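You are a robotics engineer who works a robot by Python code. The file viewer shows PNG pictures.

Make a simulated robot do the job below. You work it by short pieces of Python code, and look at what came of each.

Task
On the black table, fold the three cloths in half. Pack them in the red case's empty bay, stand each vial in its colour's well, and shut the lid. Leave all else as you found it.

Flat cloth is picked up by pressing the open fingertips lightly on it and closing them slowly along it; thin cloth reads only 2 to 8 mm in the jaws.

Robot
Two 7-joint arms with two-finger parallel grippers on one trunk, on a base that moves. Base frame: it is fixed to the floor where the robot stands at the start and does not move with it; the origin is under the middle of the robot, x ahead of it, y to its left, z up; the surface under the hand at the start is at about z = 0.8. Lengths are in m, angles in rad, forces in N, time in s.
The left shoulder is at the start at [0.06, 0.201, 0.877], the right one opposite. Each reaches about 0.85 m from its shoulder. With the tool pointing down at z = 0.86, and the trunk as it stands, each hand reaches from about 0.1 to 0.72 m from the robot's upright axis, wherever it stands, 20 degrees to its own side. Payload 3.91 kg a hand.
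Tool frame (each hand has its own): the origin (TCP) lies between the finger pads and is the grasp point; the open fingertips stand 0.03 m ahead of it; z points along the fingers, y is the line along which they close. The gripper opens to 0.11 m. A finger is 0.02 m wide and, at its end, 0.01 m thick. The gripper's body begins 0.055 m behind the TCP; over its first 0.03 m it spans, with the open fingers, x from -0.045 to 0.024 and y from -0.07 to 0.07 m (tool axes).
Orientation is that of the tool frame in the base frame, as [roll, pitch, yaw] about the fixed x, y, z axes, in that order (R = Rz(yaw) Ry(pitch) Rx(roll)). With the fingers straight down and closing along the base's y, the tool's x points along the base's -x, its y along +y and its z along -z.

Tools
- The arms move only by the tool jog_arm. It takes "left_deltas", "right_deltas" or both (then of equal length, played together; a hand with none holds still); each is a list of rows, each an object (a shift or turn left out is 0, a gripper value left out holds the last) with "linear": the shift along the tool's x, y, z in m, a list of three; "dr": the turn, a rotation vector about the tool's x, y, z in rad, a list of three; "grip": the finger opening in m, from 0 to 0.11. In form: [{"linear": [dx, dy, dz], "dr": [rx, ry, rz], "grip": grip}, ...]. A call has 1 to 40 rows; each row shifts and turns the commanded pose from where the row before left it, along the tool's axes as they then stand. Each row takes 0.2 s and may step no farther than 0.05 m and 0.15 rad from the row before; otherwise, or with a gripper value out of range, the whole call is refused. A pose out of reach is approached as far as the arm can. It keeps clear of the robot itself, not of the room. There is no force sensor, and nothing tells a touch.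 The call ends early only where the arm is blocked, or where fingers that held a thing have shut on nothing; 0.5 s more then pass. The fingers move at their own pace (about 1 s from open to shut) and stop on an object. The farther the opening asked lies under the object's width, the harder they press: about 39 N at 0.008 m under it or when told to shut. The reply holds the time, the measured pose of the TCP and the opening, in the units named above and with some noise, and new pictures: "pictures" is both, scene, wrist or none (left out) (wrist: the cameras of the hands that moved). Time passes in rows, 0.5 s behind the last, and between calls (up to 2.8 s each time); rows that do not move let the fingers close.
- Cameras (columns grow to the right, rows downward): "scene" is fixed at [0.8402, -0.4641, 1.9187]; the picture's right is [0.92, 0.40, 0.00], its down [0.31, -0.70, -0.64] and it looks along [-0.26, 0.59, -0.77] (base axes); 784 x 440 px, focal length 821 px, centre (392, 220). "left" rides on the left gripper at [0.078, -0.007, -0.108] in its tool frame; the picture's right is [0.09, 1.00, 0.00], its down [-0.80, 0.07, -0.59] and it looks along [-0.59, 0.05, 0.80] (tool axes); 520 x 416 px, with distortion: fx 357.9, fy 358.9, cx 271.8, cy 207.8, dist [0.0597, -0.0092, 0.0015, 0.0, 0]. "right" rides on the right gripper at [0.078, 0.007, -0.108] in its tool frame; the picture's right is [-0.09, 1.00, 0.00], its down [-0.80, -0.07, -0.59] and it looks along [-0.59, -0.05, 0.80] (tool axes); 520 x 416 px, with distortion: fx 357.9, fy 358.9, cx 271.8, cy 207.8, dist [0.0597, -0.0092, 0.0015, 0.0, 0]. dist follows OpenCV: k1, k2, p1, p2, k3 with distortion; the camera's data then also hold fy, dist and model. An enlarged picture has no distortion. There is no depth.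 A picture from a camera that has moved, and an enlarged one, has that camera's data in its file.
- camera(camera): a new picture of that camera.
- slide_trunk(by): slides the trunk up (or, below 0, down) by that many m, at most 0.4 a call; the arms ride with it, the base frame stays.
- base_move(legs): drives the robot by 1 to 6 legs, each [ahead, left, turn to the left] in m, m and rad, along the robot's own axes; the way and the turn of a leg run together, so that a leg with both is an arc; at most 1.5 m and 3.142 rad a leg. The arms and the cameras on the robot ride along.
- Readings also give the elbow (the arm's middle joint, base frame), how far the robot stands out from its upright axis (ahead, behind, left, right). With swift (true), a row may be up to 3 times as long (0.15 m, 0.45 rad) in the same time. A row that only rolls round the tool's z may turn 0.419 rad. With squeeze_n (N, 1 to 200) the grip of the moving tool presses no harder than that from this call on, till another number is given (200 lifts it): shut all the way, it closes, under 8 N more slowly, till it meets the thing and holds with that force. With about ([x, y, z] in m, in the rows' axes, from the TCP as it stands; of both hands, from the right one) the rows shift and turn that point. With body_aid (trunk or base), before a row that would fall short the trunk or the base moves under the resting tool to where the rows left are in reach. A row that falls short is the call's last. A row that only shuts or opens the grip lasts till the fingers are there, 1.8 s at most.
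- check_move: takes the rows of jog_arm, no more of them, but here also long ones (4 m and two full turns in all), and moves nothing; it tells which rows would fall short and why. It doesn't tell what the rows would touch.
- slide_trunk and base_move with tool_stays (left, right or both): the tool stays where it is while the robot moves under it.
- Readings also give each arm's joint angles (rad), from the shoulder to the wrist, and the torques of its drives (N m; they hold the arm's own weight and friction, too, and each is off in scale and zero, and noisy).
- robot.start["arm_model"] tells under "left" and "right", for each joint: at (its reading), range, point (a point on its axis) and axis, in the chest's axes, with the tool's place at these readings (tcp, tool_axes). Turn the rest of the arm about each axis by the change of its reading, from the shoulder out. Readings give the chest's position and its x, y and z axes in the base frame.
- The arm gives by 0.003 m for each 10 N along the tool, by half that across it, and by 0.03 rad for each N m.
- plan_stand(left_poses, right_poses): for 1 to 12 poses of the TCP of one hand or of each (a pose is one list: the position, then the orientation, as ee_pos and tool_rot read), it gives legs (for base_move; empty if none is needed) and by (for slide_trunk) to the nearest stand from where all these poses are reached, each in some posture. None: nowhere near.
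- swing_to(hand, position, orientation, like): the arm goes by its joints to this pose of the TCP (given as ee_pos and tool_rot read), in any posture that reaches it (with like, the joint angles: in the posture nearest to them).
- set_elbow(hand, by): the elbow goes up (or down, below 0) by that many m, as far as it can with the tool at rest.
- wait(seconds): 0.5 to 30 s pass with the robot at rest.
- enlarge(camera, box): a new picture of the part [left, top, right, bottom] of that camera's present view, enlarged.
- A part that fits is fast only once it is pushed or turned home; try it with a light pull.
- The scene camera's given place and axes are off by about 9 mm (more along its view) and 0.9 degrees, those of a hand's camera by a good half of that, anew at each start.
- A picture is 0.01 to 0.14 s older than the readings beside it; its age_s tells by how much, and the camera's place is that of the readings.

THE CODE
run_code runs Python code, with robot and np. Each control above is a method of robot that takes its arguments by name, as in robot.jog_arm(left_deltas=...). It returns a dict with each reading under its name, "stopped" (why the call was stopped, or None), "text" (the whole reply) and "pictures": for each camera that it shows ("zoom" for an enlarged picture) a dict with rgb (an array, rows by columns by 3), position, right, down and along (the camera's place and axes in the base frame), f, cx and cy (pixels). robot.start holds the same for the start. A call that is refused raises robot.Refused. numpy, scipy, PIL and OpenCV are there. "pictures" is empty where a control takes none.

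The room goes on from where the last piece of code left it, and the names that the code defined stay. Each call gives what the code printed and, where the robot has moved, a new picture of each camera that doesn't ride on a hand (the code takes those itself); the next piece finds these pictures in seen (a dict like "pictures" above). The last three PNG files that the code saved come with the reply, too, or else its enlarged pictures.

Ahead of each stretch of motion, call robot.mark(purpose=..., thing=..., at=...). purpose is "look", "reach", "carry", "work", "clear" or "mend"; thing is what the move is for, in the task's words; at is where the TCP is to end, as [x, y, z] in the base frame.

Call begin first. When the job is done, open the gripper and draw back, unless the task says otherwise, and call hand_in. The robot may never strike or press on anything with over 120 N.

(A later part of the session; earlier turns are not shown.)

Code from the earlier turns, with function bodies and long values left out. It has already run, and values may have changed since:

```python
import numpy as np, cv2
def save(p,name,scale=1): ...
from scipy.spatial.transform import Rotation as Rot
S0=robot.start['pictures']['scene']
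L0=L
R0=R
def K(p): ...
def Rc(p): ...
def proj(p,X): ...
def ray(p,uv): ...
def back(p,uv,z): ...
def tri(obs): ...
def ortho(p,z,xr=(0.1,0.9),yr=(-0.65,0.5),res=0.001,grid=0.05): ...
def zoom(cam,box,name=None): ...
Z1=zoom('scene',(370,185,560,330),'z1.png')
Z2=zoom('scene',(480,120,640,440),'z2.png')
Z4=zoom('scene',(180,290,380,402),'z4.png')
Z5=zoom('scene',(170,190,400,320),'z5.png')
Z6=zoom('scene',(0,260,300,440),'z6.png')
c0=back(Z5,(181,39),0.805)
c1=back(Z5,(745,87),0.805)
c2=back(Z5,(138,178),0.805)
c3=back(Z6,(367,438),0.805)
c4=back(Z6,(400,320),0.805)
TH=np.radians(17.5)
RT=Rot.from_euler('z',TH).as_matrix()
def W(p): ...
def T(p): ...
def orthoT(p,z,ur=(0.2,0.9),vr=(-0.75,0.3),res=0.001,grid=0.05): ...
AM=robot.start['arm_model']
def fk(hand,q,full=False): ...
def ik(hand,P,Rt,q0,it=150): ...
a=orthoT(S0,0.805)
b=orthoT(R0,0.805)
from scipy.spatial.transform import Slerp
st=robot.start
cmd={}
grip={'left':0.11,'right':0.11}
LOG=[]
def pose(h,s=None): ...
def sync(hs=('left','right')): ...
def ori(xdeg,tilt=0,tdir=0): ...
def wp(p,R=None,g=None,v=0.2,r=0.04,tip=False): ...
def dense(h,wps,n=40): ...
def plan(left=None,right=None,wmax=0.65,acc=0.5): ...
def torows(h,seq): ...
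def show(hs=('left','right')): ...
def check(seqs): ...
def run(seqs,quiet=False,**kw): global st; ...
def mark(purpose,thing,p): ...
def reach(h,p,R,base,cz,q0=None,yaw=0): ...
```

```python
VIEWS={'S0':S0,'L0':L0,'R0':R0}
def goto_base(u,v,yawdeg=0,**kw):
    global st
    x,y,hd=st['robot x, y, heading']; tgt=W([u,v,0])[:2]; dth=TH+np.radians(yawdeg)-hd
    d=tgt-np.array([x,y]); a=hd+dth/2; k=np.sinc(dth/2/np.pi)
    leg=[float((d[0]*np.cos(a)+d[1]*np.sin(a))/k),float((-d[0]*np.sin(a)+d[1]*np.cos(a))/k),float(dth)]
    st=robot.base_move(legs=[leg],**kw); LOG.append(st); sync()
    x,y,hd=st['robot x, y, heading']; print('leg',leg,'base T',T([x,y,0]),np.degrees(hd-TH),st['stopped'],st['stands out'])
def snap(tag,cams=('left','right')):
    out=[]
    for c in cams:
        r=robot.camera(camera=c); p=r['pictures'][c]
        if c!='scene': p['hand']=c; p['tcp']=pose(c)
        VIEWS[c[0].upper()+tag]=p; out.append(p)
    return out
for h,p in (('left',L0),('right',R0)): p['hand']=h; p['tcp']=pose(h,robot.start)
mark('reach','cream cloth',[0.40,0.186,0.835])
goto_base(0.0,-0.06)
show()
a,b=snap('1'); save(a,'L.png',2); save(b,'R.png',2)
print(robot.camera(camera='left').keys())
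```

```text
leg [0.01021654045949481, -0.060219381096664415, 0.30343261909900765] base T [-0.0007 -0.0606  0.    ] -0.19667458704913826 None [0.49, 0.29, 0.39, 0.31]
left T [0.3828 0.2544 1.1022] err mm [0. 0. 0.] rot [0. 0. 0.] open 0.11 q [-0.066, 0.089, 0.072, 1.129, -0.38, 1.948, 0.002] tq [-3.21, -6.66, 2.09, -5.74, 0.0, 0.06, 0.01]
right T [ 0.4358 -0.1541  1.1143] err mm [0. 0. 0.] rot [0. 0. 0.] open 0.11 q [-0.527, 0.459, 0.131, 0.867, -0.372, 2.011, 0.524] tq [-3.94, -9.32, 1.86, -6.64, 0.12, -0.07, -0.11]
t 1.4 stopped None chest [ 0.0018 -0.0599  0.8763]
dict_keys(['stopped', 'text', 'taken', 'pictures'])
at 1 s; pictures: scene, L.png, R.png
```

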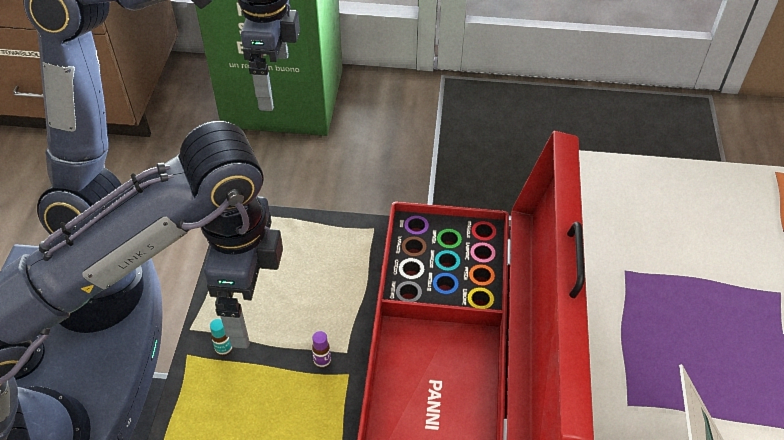

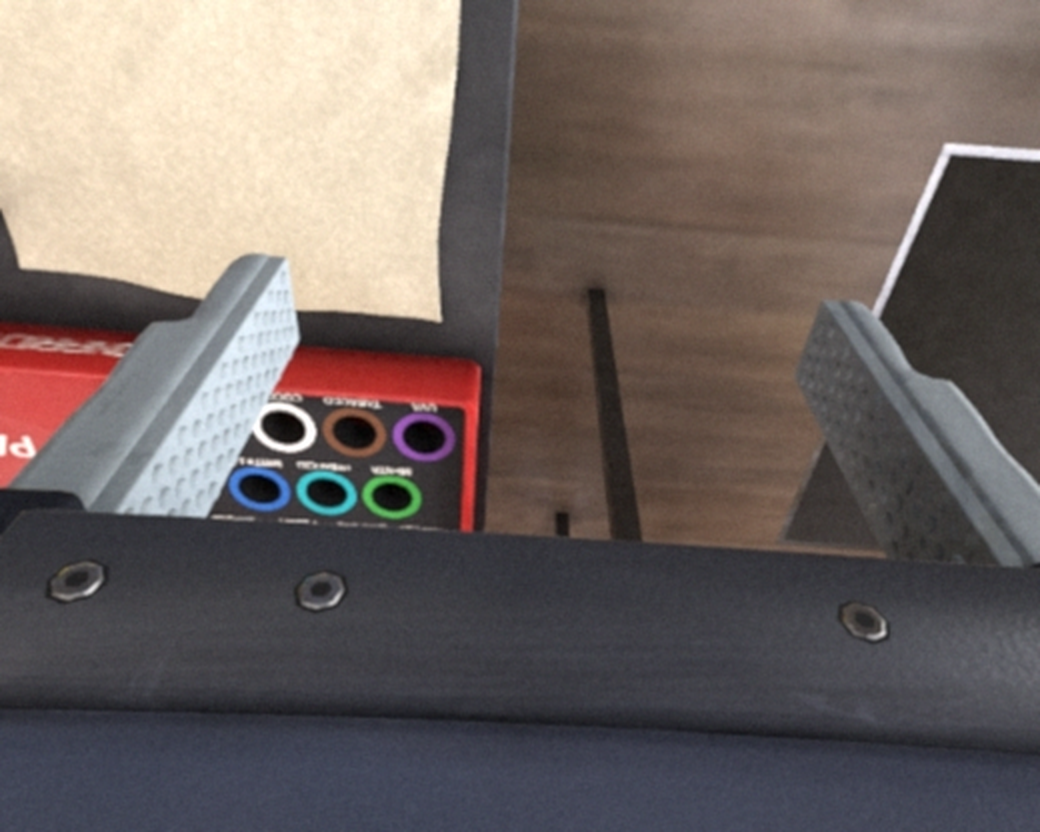

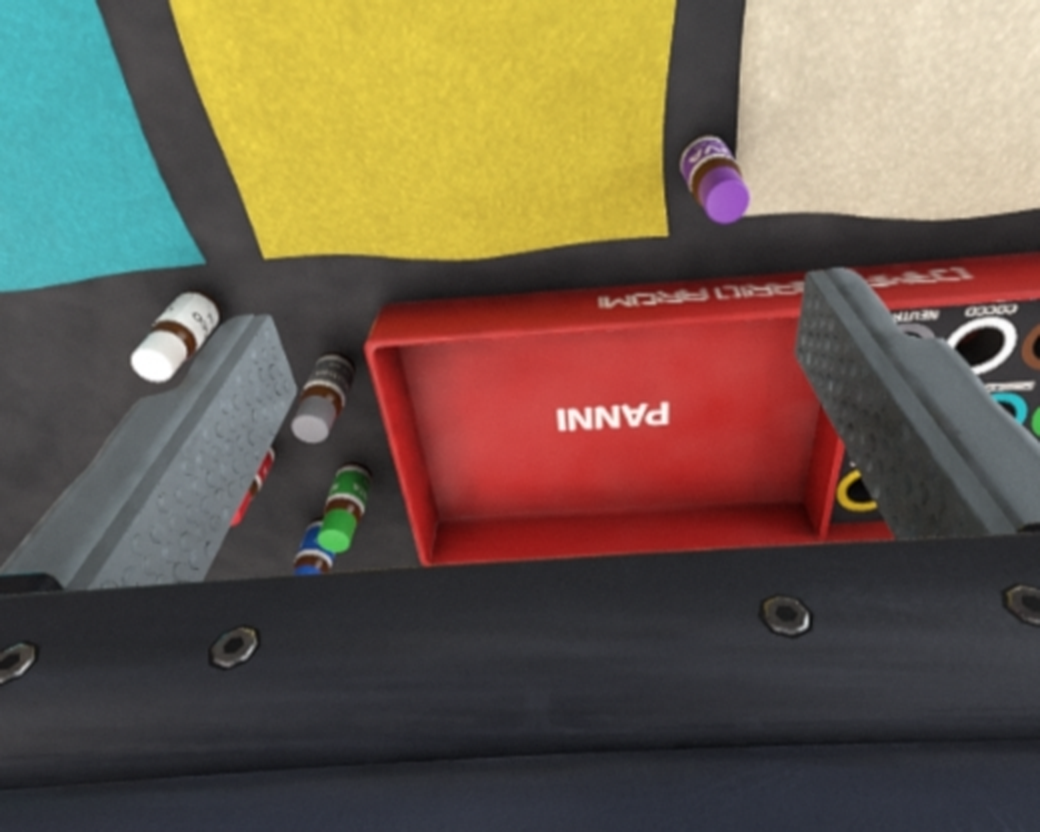

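```python
VIEWS['S1']=seen['scene']
OL=ori(90-2.5); OR=ori(-90-2.5)
sq=plan(left=[wp([0.405,0.178,0.94],OL,0.045,v=0.22)],right=[wp([0.40,-0.025,1.0],Rot.from_rotvec([0,0,-0.25]).as_matrix()@OR,0.055,v=0.22),wp([0.396,-0.020,0.94],OR,0.045)][1:])
print(len(sq['left']),check(sq))
```

```text
14 every row is in reach
at 1 s; pictures: scene
```

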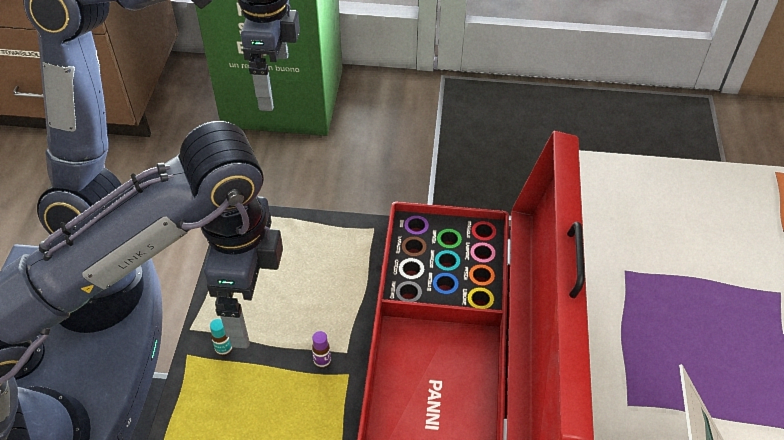

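```python
mark('reach','cream cloth',[0.405,0.178,0.835])
run(sq)
a,b,c=snap('2',('left','right','scene')); save(a,'L.png',2); save(b,'R.png',2)
```

```text
left T [0.4042 0.1778 0.9405] err mm [-0.8 -0.2  0.5] rot [0.003 0.001 0.001] open 0.0445 q [-0.031, 0.127, 0.154, 1.67, -0.372, 1.426, -1.356] tq [-3.62, -7.96, 2.48, -6.0, 0.03, 0.0, 0.01]
right T [ 0.3953 -0.0207  0.9399] err mm [-0.7 -0.7 -0.1] rot [ 0.003  0.001 -0.   ] open 0.0452 q [-0.483, 0.569, 0.426, 1.429, -0.445, 1.48, -0.545] tq [-4.36, -11.54, 3.31, -6.68, 0.04, 0.06, -0.09]
t 5.4 stopped None chest [ 0.002  -0.06    0.8763]
at 5 s; pictures: scene, L.png, R.png
```

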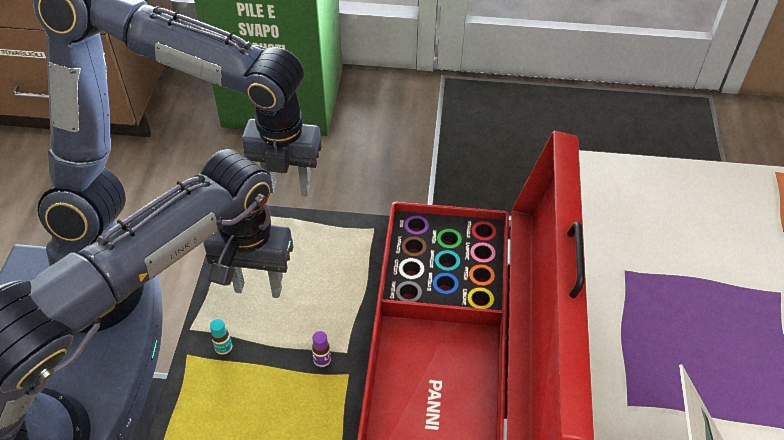

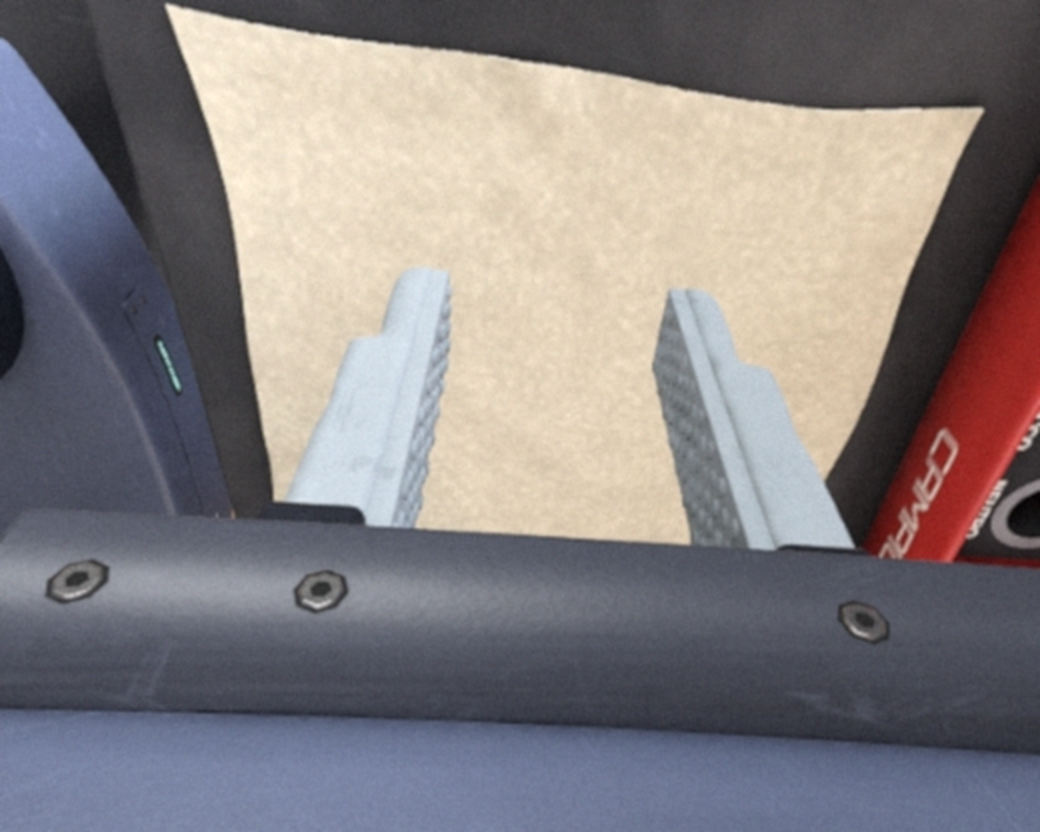

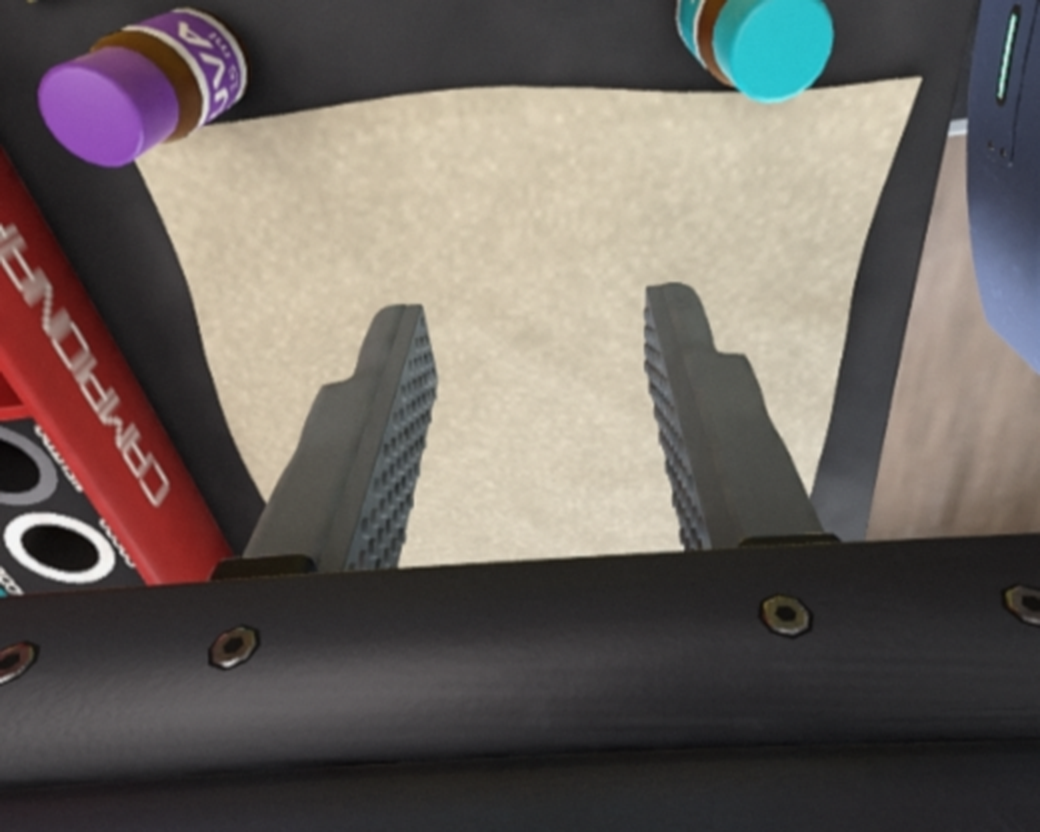

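```python
from scipy.optimize import least_squares
for k,z in dict(Z1=Z1,Z2=Z2,Z4=Z4,Z5=Z5,Z6=Z6).items(): VIEWS[k]=z
OBS=[]
def ob(name,**kw):
    for k,uv in kw.items():
        s=2.0 if (k[0] in 'LRS') else 1.0
        OBS.append((name,k,np.array(uv,float)/s))
ob('c_creamNL',Z5=(218,69),L2=(166,4)); ob('c_creamFL',Z5=(693,130),L0=(599,207),L1=(442,321),L2=(984,108))
ob('c_creamFR',Z4=(655,247),L0=(191,269),L1=(19,267)); ob('c_creamNR',Z4=(38,156),R2=(921,76))
ob('c_yelFL',Z4=(661,331),L0=(141,294),R0=(843,221),R1=(668,236)); ob('c_yelFR',R0=(465,351),R1=(264,258)); ob('c_tealFL',R0=(417,370),R1=(205,264))
ob('t_purple',Z4=(548,184),L0=(70,268),R0=(917,178),R1=(727,200),R2=(95,108)); ob('t_teal',Z4=(146,136),R2=(781,44))
ob('t_white',R0=(404,468),R1=(153,363)); ob('t_grey',R0=(543,492),R1=(311,428))
ob('w_white',Z1=(229,253),L0=(465,367),L1=(285,427),R1=(982,345),R2=(59,547))
ob('w_purple',Z1=(244,121),L0=(610,341),L1=(424,437)); ob('w_brown',Z1=(237,186),L0=(536,354),L1=(354,432))
ob('w_green',Z1=(344,162),L0=(589,420),L1=(392,497)); ob('w_teal',Z1=(339,229),L0=(521,431),L1=(326,493)); ob('w_blue',Z1=(333,298),L0=(455,442),L1=(259,489))
ob('w_yellow',Z1=(440,343),L0=(446,508)); ob('w_red',Z1=(449,139),L0=(634,479)); ob('w_pink',Z1=(446,204),L0=(571,488)); ob('w_orange',Z1=(443,272),L0=(508,497)); ob('w_grey',Z1=(222,324),L0=(395,380))
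TIPS=[('L0',-0.055,(288,258)),('L0',0.055,(825,299)),('L2',-0.02225,(449,270)),('L2',0.02225,(668,290)),('R0',-0.055,(270,316)),('R0',0.055,(806,272)),('R2',-0.0226,(422,304)),('R2',0.0226,(645,286))]
CAL={'left':np.zeros(6),'right':np.zeros(6),'scene':np.zeros(6)}
def fix(p,cal=None):
    cal=cal or CAL; c=cal[p.get('hand','scene')]; M=Rc(p)
    q=dict(p); q['position']=np.array(p['position'])+c[:3]@M
    M2=Rot.from_rotvec(c[3:]).as_matrix()@M
    q['right'],q['down'],q['along']=M2
    return q
PTS={}
def BA(verbose=True,zprior=None):
    global CAL
    names=sorted(set(o[0] for o in OBS)); groups=sorted(set(n.split('_')[0] for n in names if n[0] in 'cwt'))
    X0=[]
    for n in names:
        o=[(fix(VIEWS[k]),uv) for m,k,uv in OBS if m==n]
        X0.append(tri(o)[0] if len(o)>1 else back(o[0][0],o[0][1],{'c':0.805,'w':0.835,'t':0.873}[n[0]]))
    vs=sorted(set(o[1] for o in OBS))
    x0=np.r_[CAL['left'],CAL['right'],CAL['scene'],0.01,0.03,0.0,[np.mean([x[2] for x,n in zip(X0,names) if n.split('_')[0]==g]) for g in groups],np.ravel(X0)]
    ng=len(groups)
    def res(x,det=False):
        cal={'left':x[:6],'right':x[6:12],'scene':x[12:18]}; X=x[21+ng:].reshape(-1,3); r=[]; D=[]
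        F={k:fix(VIEWS[k],cal) for k in set(vs)|set(t[0] for t in TIPS)}
        for k in vs:
            oo=[(names.index(n),uv,n) for n,kk,uv in OBS if kk==k]
            e=proj(F[k],X[[o[0] for o in oo]])-np.array([o[1] for o in oo]); sg=0.6*F[k]['f']/358 if 'hand' in F[k] else 0.35*F[k]['f']/821
            r+=list(e.ravel()/sg); D+=[(o[2],k,np.round(ee/sg,1)) for o,ee in zip(oo,e)]
        for k,y,uv in TIPS:
            P,R=VIEWS[k]['tcp']; e=proj(F[k],P+R@np.array([x[18],y+np.sign(y)*x[20],x[19]]))[0]-np.array(uv)/2; r+=list(e/0.8); D.append(('tip',k,np.round(e,1)))
        for i,n in enumerate(names):
            g=n.split('_')[0]
            if g in groups: r.append((X[i,2]-x[21+groups.index(g)])/0.0005)
        if zprior:
            for g,(z,s) in zprior.items(): r.append((x[21+groups.index(g)]-z)/s)
        r+=list(x[:3]/0.003)+list(x[3:6]/0.006)+list(x[6:9]/0.003)+list(x[9:12]/0.006)+list(x[12:15]/0.008)+list(x[15:18]/0.01)+[(x[18]-0.009)/0.002,(x[19]-0.03)/0.001,x[20]/0.001]
        return D if det else np.array(r)
    s=least_squares(res,x0,loss='soft_l1',f_scale=2.0,x_scale=0.001); x=s.x
    CAL={'left':x[:6],'right':x[6:12],'scene':x[12:18]}
    C=np.linalg.inv(s.jac.T@s.jac); sd=np.sqrt(np.diag(C))
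    for n,p in zip(names,x[21+ng:].reshape(-1,3)): PTS[n]=T(p)
    if verbose:
        print('rms',np.sqrt(np.mean(s.fun**2))); print(CAL); print('tip',x[18:21]); print(groups,x[21:21+ng],sd[21:21+ng])
        for n,d in zip(names,sd[21+ng:].reshape(-1,3)): print(n,PTS[n],d)
        print([d for d in res(x,True) if np.abs(d[2]).max()>2])
BA()
```

```text
rms 0.5328562578370646
{'left': array([-0.0031,  0.0011,  0.0028,  0.0042, -0.0015, -0.0018]), 'right': array([ 0.0013,  0.    ,  0.0032, -0.0084,  0.0012,  0.0012]), 'scene': array([-0.0061,  0.0109,  0.0134, -0.0026, -0.0086, -0.0057])}
tip [0.0088 0.0294 0.0007]
['c', 't', 'w'] [0.8031 0.8693 0.8313] [0.0015 0.0015 0.0015]
c_creamFL [0.5401 0.199  0.8033] [0.0006 0.0006 0.0015]
c_creamFR [ 0.5263 -0.0505  0.803 ] [0.0007 0.0006 0.0015]
c_creamNL [0.2891 0.216  0.803 ] [0.0005 0.0005 0.0015]
c_creamNR [ 0.2756 -0.033   0.803 ] [0.0006 0.0004 0.0016]
c_tealFL [ 0.5284 -0.3721  0.8031] [0.0013 0.001  0.0016]
c_yelFL [ 0.534  -0.0871  0.8033] [0.0007 0.0006 0.0015]
c_yelFR [ 0.5274 -0.335   0.8031] [0.0012 0.0009 0.0016]
t_grey [ 0.6105 -0.3119  0.8693] [0.0015 0.0009 0.0016]
t_purple [ 0.4907 -0.0674  0.8692] [0.0005 0.0004 0.0014]
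t_teal [ 0.3362 -0.0611  0.8694] [0.0005 0.0004 0.0016]
t_white [ 0.5574 -0.3867  0.8694] [0.0015 0.001  0.0016]
w_blue [0.6693 0.0754 0.8313] [0.0009 0.0008 0.0015]
w_brown [0.6129 0.1449 0.8314] [0.0008 0.0007 0.0015]
w_green [0.6702 0.1677 0.8313] [0.001  0.0009 0.0016]
w_grey [0.6124 0.0531 0.8312] [0.0008 0.0007 0.0015]
w_orange [0.7264 0.0983 0.8312] [0.0011 0.001  0.0016]
w_pink [0.7269 0.1442 0.8313] [0.0011 0.001  0.0016]
w_purple [0.6132 0.1911 0.8314] [0.0008 0.0008 0.0016]
w_red [0.7275 0.1896 0.8314] [0.0011 0.0011 0.0016]
w_teal [0.6699 0.1214 0.8312] [0.0009 0.0008 0.0016]
w_white [0.6123 0.0997 0.8314] [0.0007 0.0007 0.0015]
w_yellow [0.7262 0.0521 0.8314] [0.0011 0.0009 0.0016]
[]
at 5 s; pictures: none, as the robot has not moved
```

```python
a=orthoT(fix(VIEWS['L2']),0.803,(0.22,0.6),(-0.12,0.26),0.0008); b=orthoT(fix(VIEWS['R2']),0.803,(0.22,0.6),(-0.12,0.26),0.0008); c=orthoT(fix(VIEWS['S2']),0.803,(0.22,0.6),(-0.12,0.26),0.0008)
save(np.hstack([a,b,c]),'o.png')
```

```text
at 5 s; pictures: o.png
```

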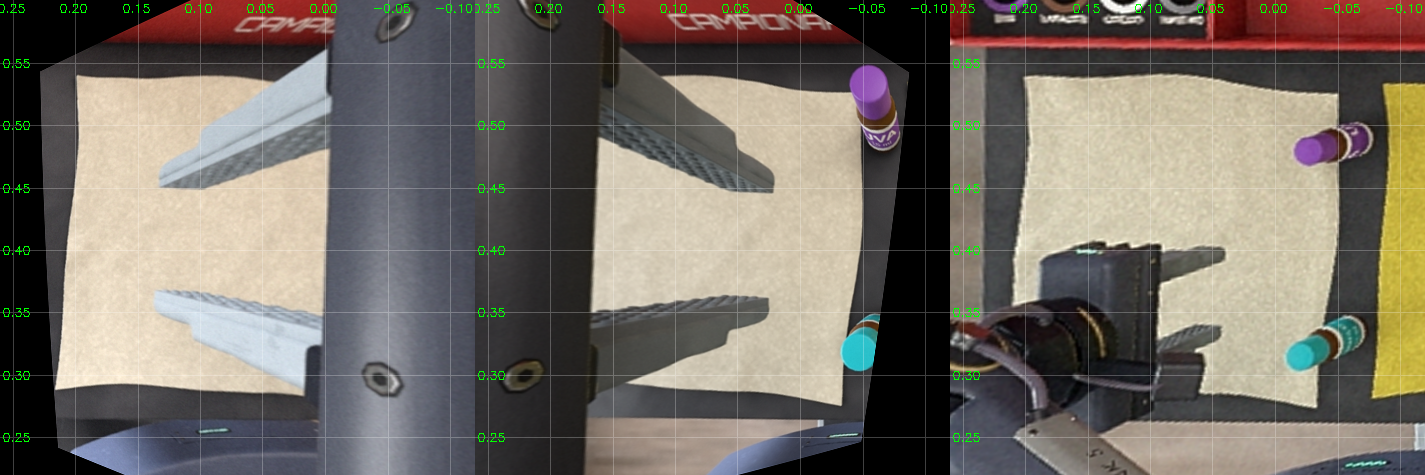

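```python
OL=ori(90-3); OR=ori(-90-3)
pl=np.array([0.415,0.178,0.832]); pr=np.array([0.403,-0.022,0.832]); up=np.array([0,0,1.])
mark('reach','cream cloth',pl)
sq=plan(left=[wp(pl+0.015*up,OL,v=0.15,r=0.005),wp(pl,v=0.025)],right=[wp(pr+0.015*up,OR,v=0.15,r=0.005),wp(pr,v=0.025)])
run(sq)
a,b=snap('3'); save(np.hstack([a['rgb'],b['rgb']]),'o.png',1.5)
```

```text
left T [0.4137 0.1778 0.833 ] err mm [-1.3 -0.2  1. ] rot [0.004 0.001 0.002] open 0.0445 q [0.03, 0.255, 0.105, 1.862, -0.429, 1.093, -1.332] tq [-4.27, -10.29, 2.78, -5.09, -0.01, 0.0, 0.03]
right T [ 0.4023 -0.0229  0.8327] err mm [-0.7 -0.9  0.7] rot [-0.    -0.004 -0.   ] open 0.0452 q [-0.435, 0.668, 0.367, 1.632, -0.522, 1.182, -0.49] tq [-4.77, -11.51, 3.07, -5.86, -0.05, -0.07, -0.03]
t 7.2 stopped None chest [ 0.0022 -0.0599  0.8763]
at 7 s; pictures: scene, o.png
```

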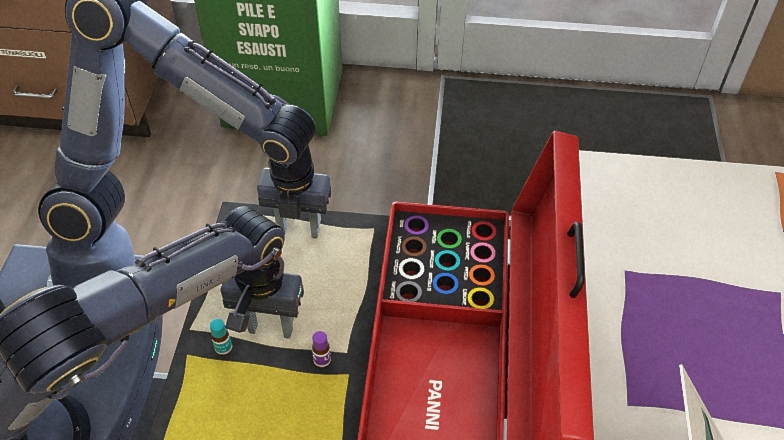

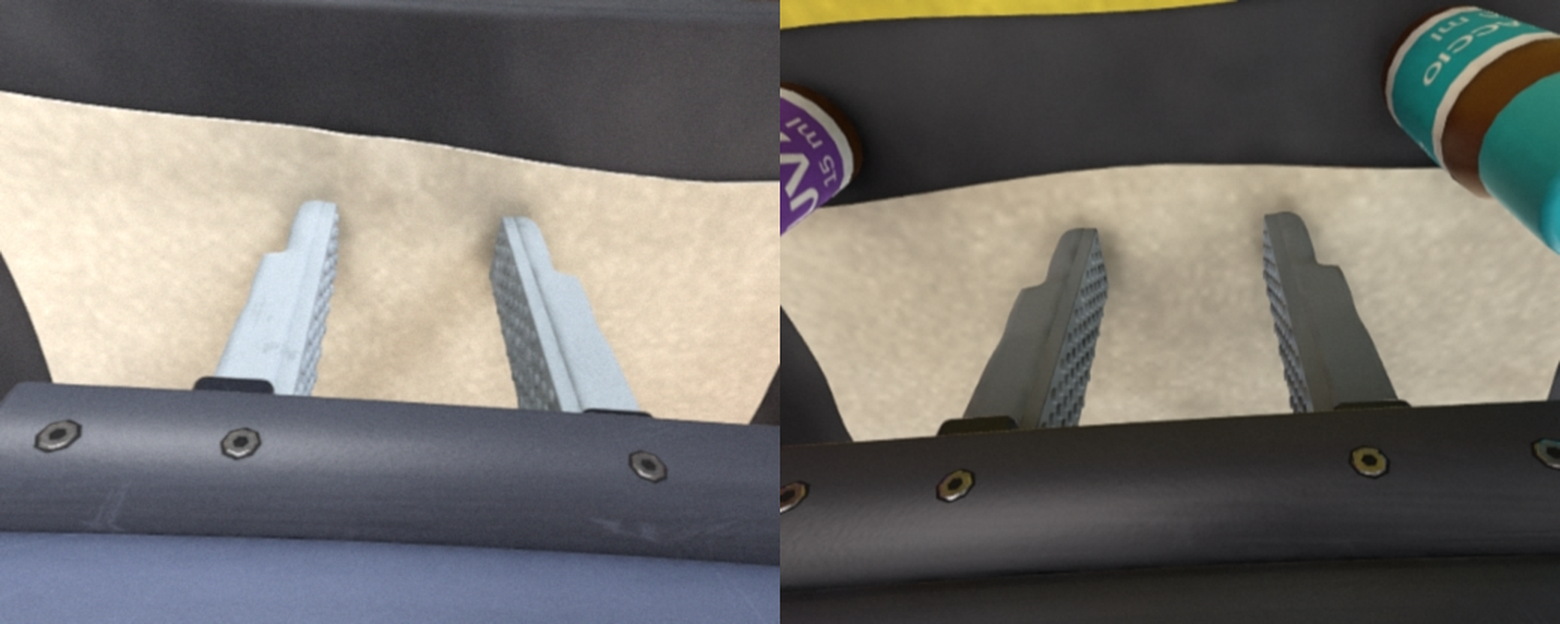

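```python
def step(d,hs=('left','right'),n=1,g=None,**kw):
    out={}
    for h in hs:
        dd=W(d[h] if isinstance(d,dict) else d); P,R=cmd[h]
        out[h]=[(P+dd*(i+1)/n,R,None if g is None else grip[h]+(g-grip[h])*(i+1)/n) for i in range(n)]
    return run(out,**kw)
step([0,0,-0.0025])
```

```text
left T [0.4136 0.1774 0.8315] err mm [-1.4 -0.6  2. ] rot [0.004 0.001 0.002] open 0.0445 q [0.03, 0.258, 0.105, 1.866, -0.433, 1.087, -1.33] tq [-3.77, -9.02, 1.99, -4.29, 0.04, -0.07, 0.05]
right T [ 0.4022 -0.0231  0.8315] err mm [-0.8 -1.1  2. ] rot [ 0.002 -0.004 -0.   ] open 0.0452 q [-0.433, 0.668, 0.367, 1.635, -0.524, 1.176, -0.49] tq [-3.7, -10.29, 2.92, -5.39, -0.03, 0.09, -0.13]
t 7.5 stopped None chest [ 0.002  -0.06    0.8765]
at 8 s; pictures: scene
```

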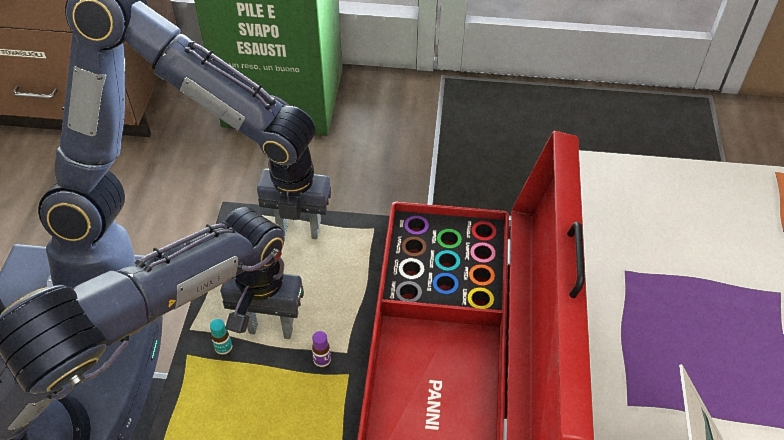

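```python
mark('work','cream cloth',pl)
step([0,0,0],n=9,g=0.0,squeeze_n=25)
a,b=snap('4'); save(np.hstack([a['rgb'],b['rgb']]),'o.png',1.5)
z=zoom('scene',(170,190,400,370),'z.png')
```

```text
left T [0.4142 0.1777 0.8316] err mm [-0.8 -0.3  2.1] rot [-0.    -0.006 -0.004] open 0.0021 q [0.031, 0.255, 0.106, 1.868, -0.431, 1.08, -1.339] tq [-2.91, -7.98, 1.56, -3.75, -0.14, 0.25, -0.06]
right T [ 0.4031 -0.0232  0.8314] err mm [ 0.1 -1.2  1.9] rot [ 0.003 -0.004 -0.001] open 0.0023 q [-0.431, 0.67, 0.367, 1.634, -0.522, 1.176, -0.494] tq [-3.85, -10.88, 2.38, -4.63, -0.07, 0.21, -0.06]
t 12.3 stopped None chest [ 0.0018 -0.06    0.8764]
at 12 s; pictures: scene, o.png, z.png
```

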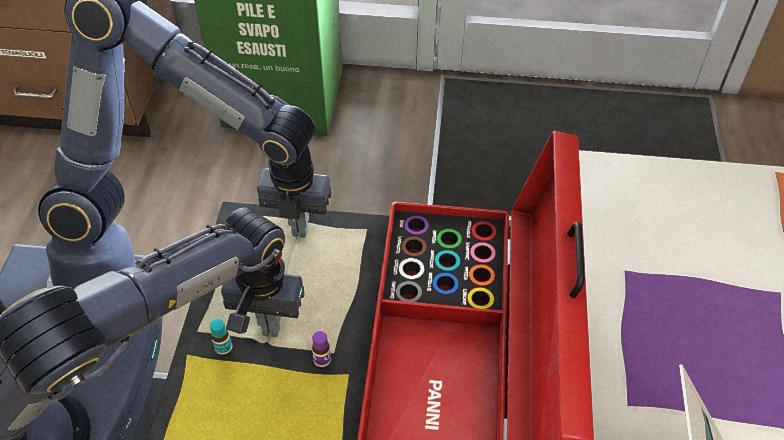

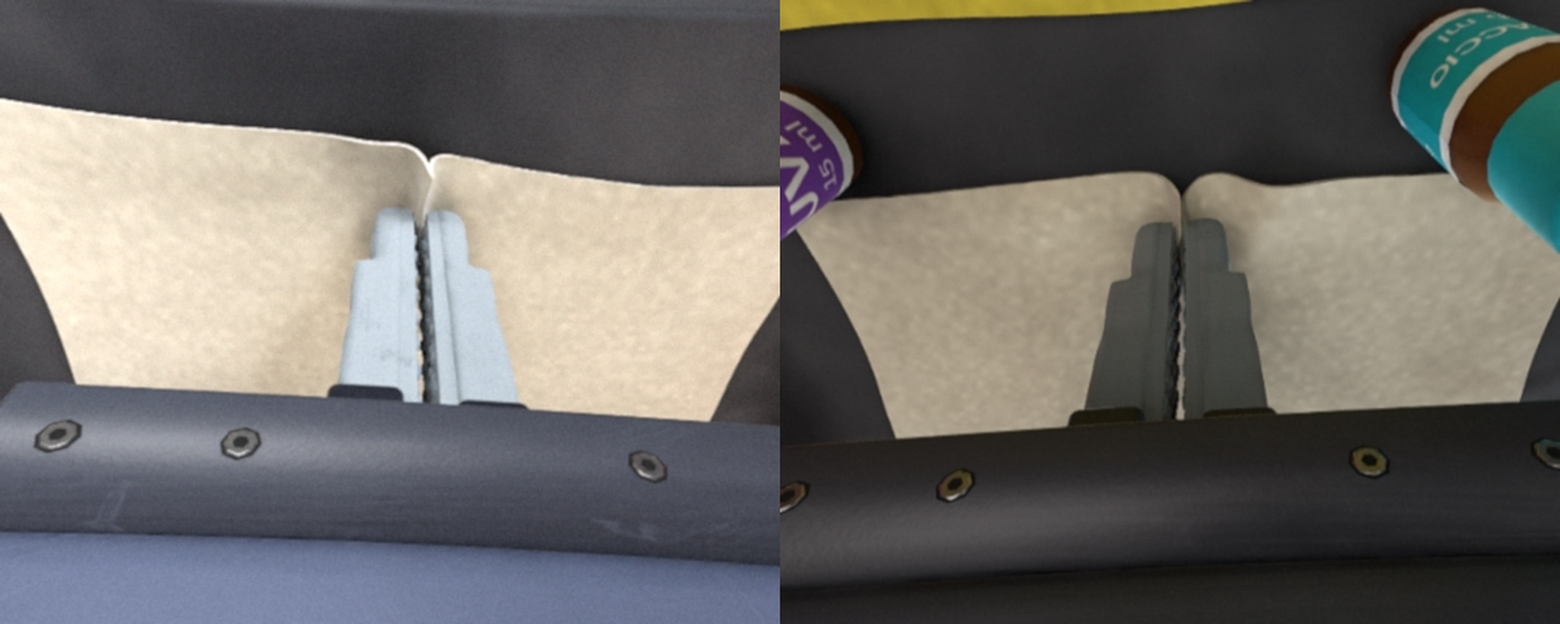

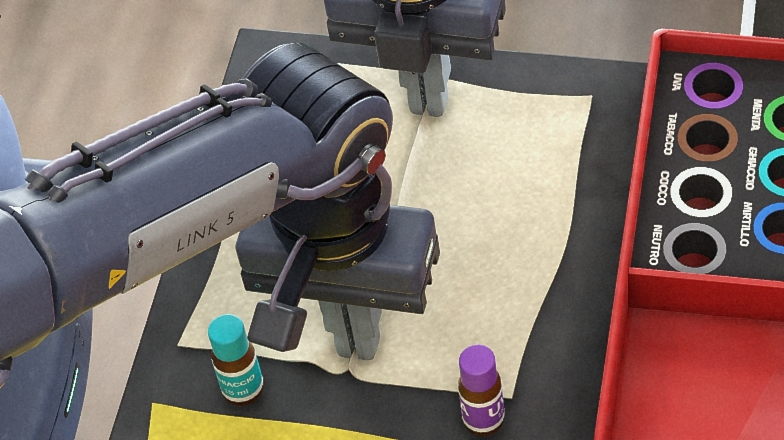

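```python
mark('work','cream cloth',[0.46,0.195,0.95])
sq=plan(left=[wp([0.418,0.193,0.91],v=0.1),wp([0.46,0.196,0.947],ori(90),v=0.1)],right=[wp([0.412,-0.008,0.91],v=0.1),wp([0.46,-0.006,0.947],ori(-90),v=0.1)])
run(sq)
a,b=snap('5'); save(np.hstack([a['rgb'],b['rgb']]),'o.png',1.5)
z=zoom('scene',(170,170,420,370),'z.png')
```

```text
left T [0.4585 0.1955 0.9478] err mm [-1.5 -0.5  0.8] rot [-0.002  0.    -0.002] open 0.0021 q [-0.009, 0.269, 0.129, 1.454, -0.382, 1.477, -1.389] tq [-3.41, -11.38, 2.11, -5.92, -0.41, 0.03, 0.03]
right T [ 0.4594 -0.0066  0.9476] err mm [-0.6 -0.6  0.6] rot [0.004 0.002 0.   ] open 0.0023 q [-0.49, 0.731, 0.391, 1.141, -0.49, 1.581, -0.688] tq [-4.35, -14.33, 2.72, -6.54, -0.25, 0.22, -0.07]
t 14.4 stopped None chest [ 0.0023 -0.0599  0.8763]
at 15 s; pictures: scene, o.png, z.png
```

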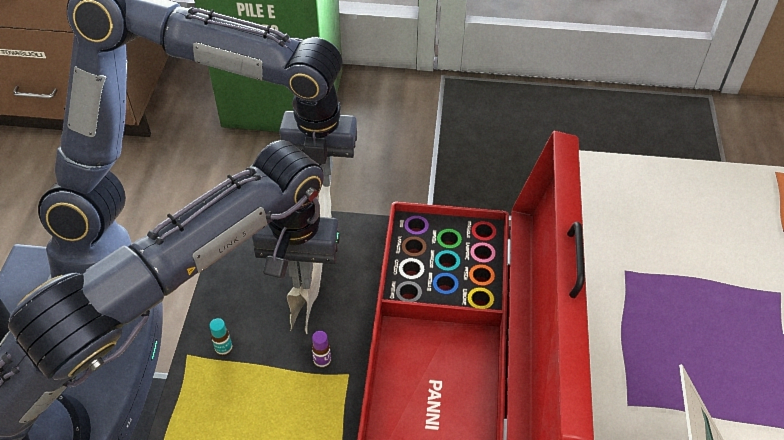

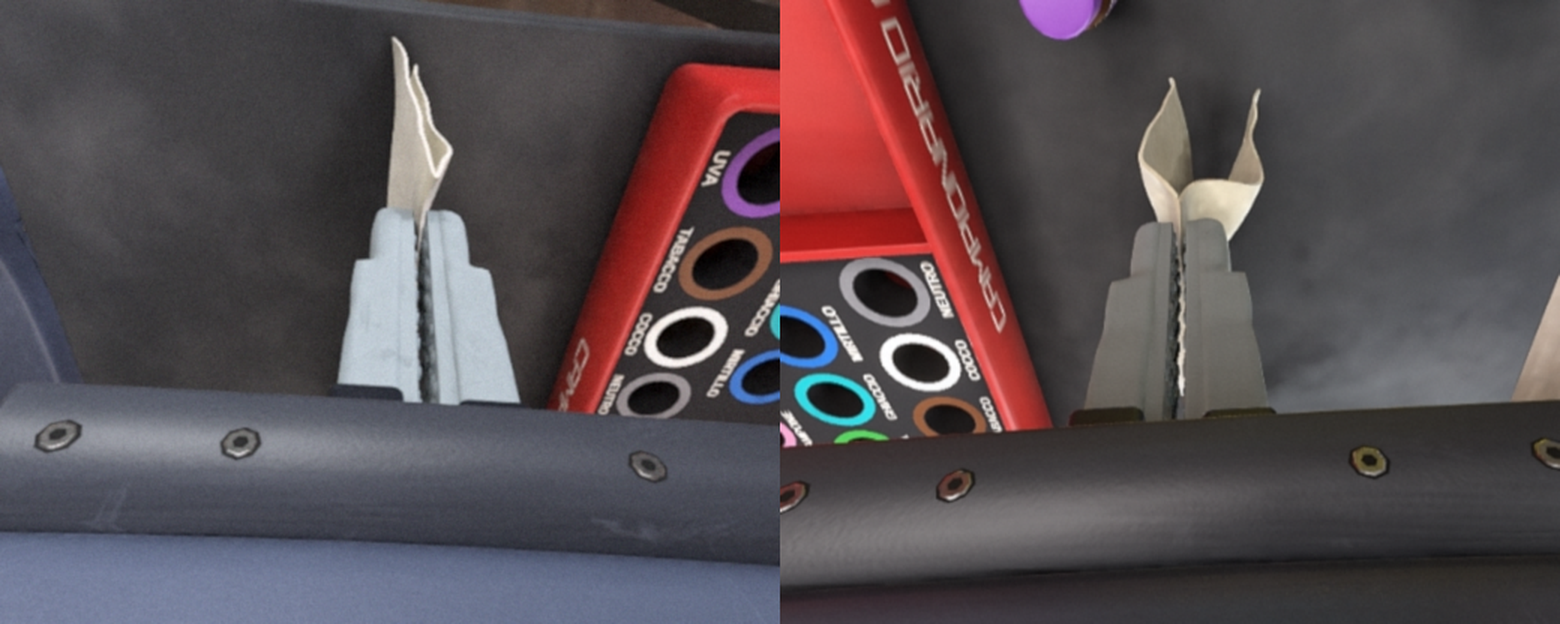

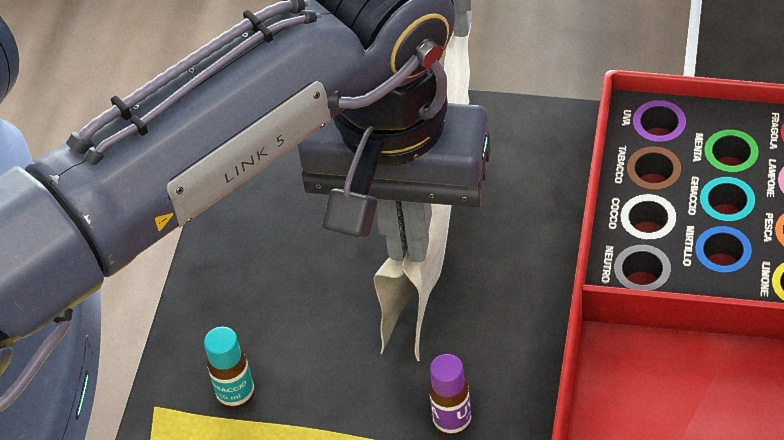

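```python
def both(pts,vc,half=0.101,**kw):
    """pts: list of (u,ztip,tilt,grip,speed[,dv]); two hands abreast"""
    o={}
    for h,s in (('left',1),('right',-1)):
        o[h]=[wp([p[0],(p[5] if len(p)>5 else vc)+s*half,p[1]],ori(90*s,p[2]),p[3],v=p[4],r=kw.get('r',0.03),tip=True) for p in pts]
    return o
sq=plan(**both([(0.432,0.900,5,None,0.08),(0.338,0.811,30,None,0.09)],0.095))
print(check(sq))
mark('work','cream cloth',[0.323,0.196,0.837])
run(sq)
a,b=snap('6'); save(np.hstack([a['rgb'],b['rgb']]),'o.png',1.5)
z=zoom('scene',(150,170,400,370),'z.png')
```

```text
every row is in reach
left T [0.322  0.1952 0.8372] err mm [-1.  -0.8  0.2] rot [ 0.     0.002 -0.002] open 0.0021 q [0.098, -0.305, 0.063, 2.464, -0.585, 0.499, -1.246] tq [-1.16, -2.94, 0.85, -5.57, -0.12, -0.37, -0.07]
right T [ 0.3234 -0.0066  0.8374] err mm [ 0.4 -0.6  0.4] rot [-0.     0.     0.003] open 0.0023 q [-0.829, 0.487, 0.284, 2.075, -1.009, 0.939, 0.178] tq [-2.07, -7.82, 2.03, -6.24, -0.31, 0.43, -0.09]
t 18.7 stopped None chest [ 0.0014 -0.0599  0.8763]
at 19 s; pictures: scene, o.png, z.png
```

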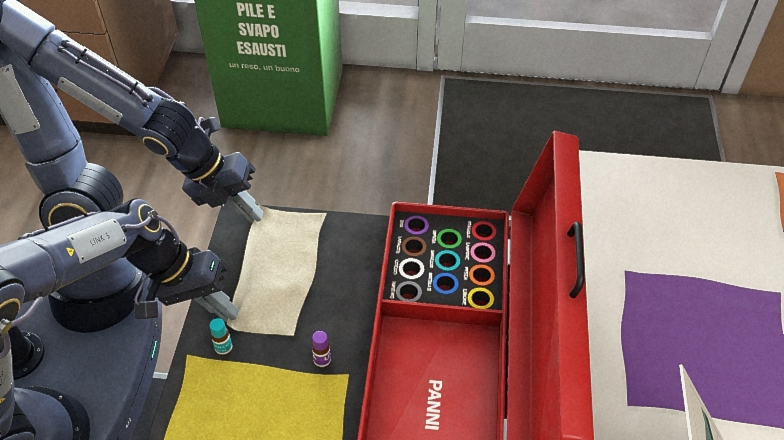

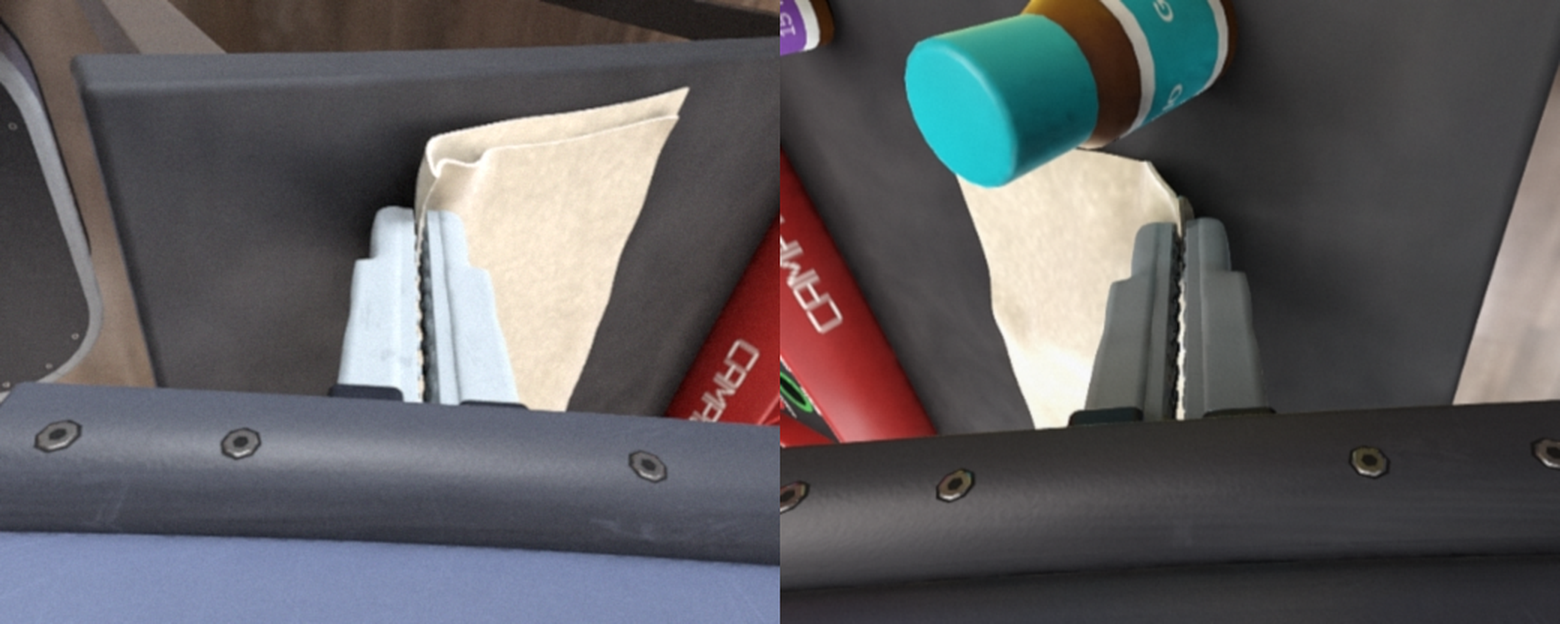

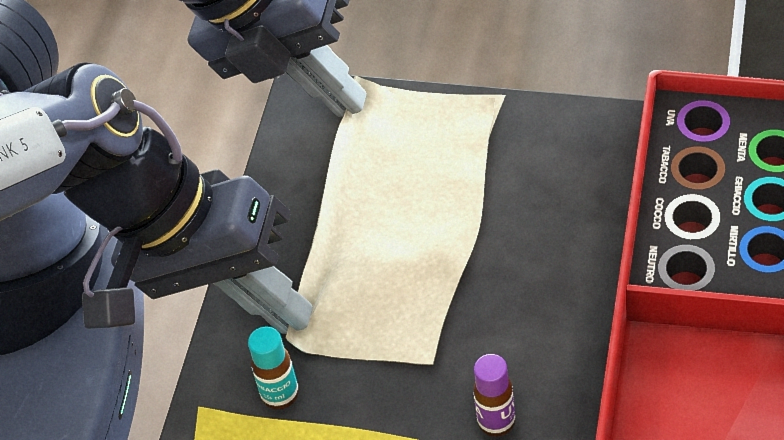

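```python
mark('clear','cream cloth',[0.34,0.196,0.93])
sq=plan(**both([(0.336,0.816,30,0.028,0.008),(0.325,0.845,30,0.04,0.06),(0.36,0.905,12,0.045,0.15)],0.095,r=0.015))
print(len(sq['left']),check(sq))
run(sq)
a,b=snap('7'); save(np.hstack([a['rgb'],b['rgb']]),'o.png',1.5)
z=zoom('scene',(150,170,400,370),'z.png')
```

```text
12 every row is in reach
left T [0.3525 0.1955 0.9355] err mm [-1.2 -0.5  1.2] rot [ 0.002 -0.002 -0.   ] open 0.0451 q [-0.014, -0.161, 0.12, 1.958, -0.379, 1.192, -1.358] tq [-1.84, -4.65, 2.16, -6.05, -0.07, -0.31, 0.04]
right T [ 0.3533 -0.0072  0.9351] err mm [-0.5 -1.2  0.8] rot [-0.002 -0.     0.   ] open 0.0455 q [-0.641, 0.449, 0.377, 1.653, -0.548, 1.302, -0.4] tq [-3.61, -8.85, 2.4, -7.0, -0.21, -0.16, -0.08]
t 21.7 stopped None chest [ 0.0015 -0.0599  0.8763]
at 22 s; pictures: scene, o.png, z.png
```

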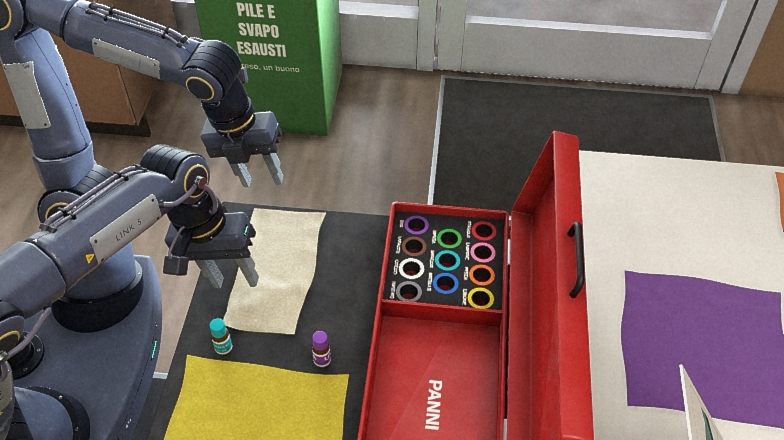

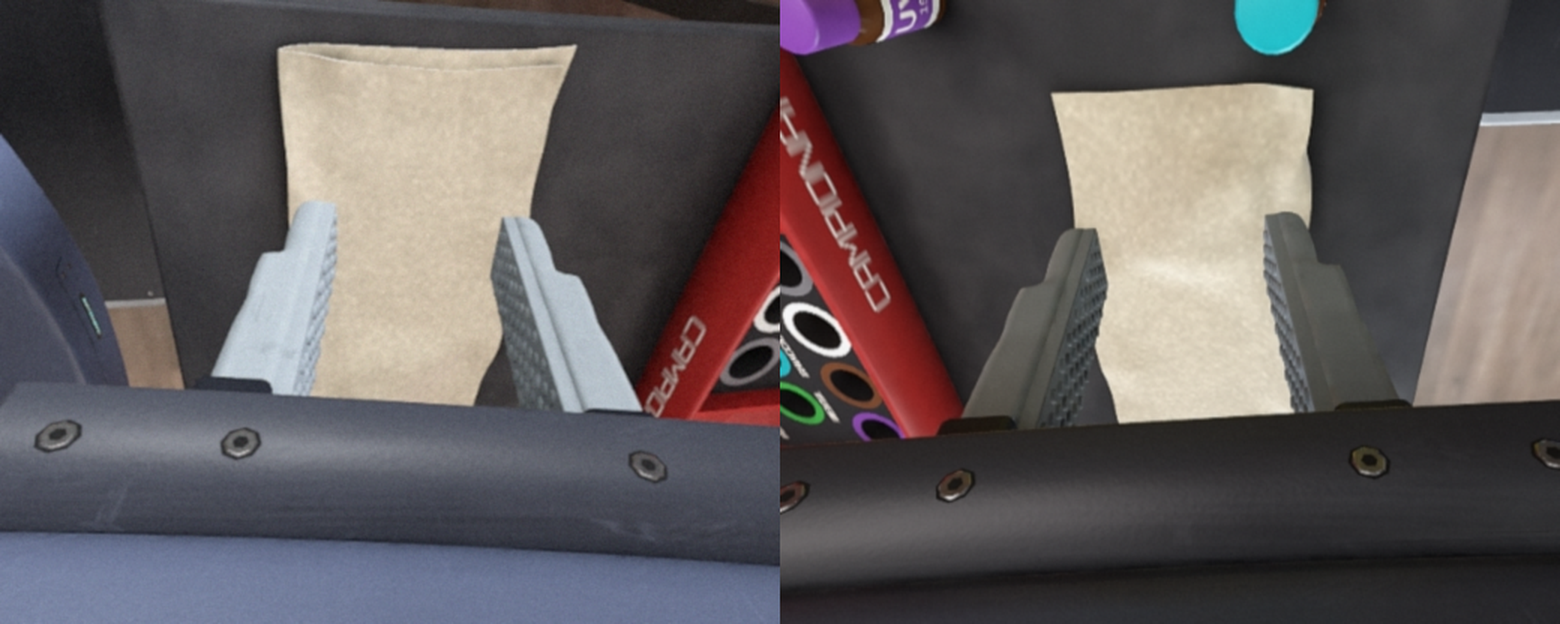

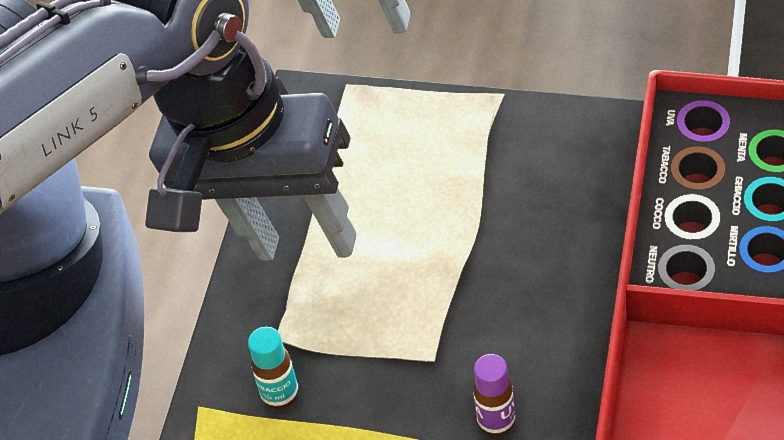

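```python
mark('reach','yellow cloth',[0.407,-0.112,0.83])
sq=plan(**both([(0.405,0.905,0,0.045,0.22)],-0.211,half=0.1))
print(len(sq['left']),check(sq))
run(sq)
a,b,c=snap('8',('left','right','scene')); save(np.hstack([a['rgb'],b['rgb']]),'o.png',1.5)
def trio(ps,z,ur,vr,res=0.0008,name='o2.png'): save(np.hstack([orthoT(fix(p),z,ur,vr,res) for p in ps]),name)
trio((a,b,c),0.802,(0.22,0.6),(-0.40,-0.02))
```

```text
9 every row is in reach
left T [ 0.4042 -0.111   0.9357] err mm [-0.8  0.   0.7] rot [ 0.     0.002 -0.002] open 0.0451 q [-0.499, 0.607, 0.41, 1.388, -0.452, 1.484, -0.588] tq [-4.7, -12.36, 2.82, -5.99, 0.04, 0.04, 0.02]
right T [ 0.4048 -0.3123  0.9358] err mm [-0.2 -1.3  0.8] rot [ 0.002 -0.004  0.   ] open 0.0455 q [-0.026, 0.122, 0.117, 1.674, -0.367, 1.403, -1.36] tq [-3.37, -7.35, 2.45, -7.02, 0.07, -0.03, -0.03]
t 24.8 stopped None chest [ 0.002  -0.0611  0.8763]
at 25 s; pictures: scene, o.png, o2.png
```

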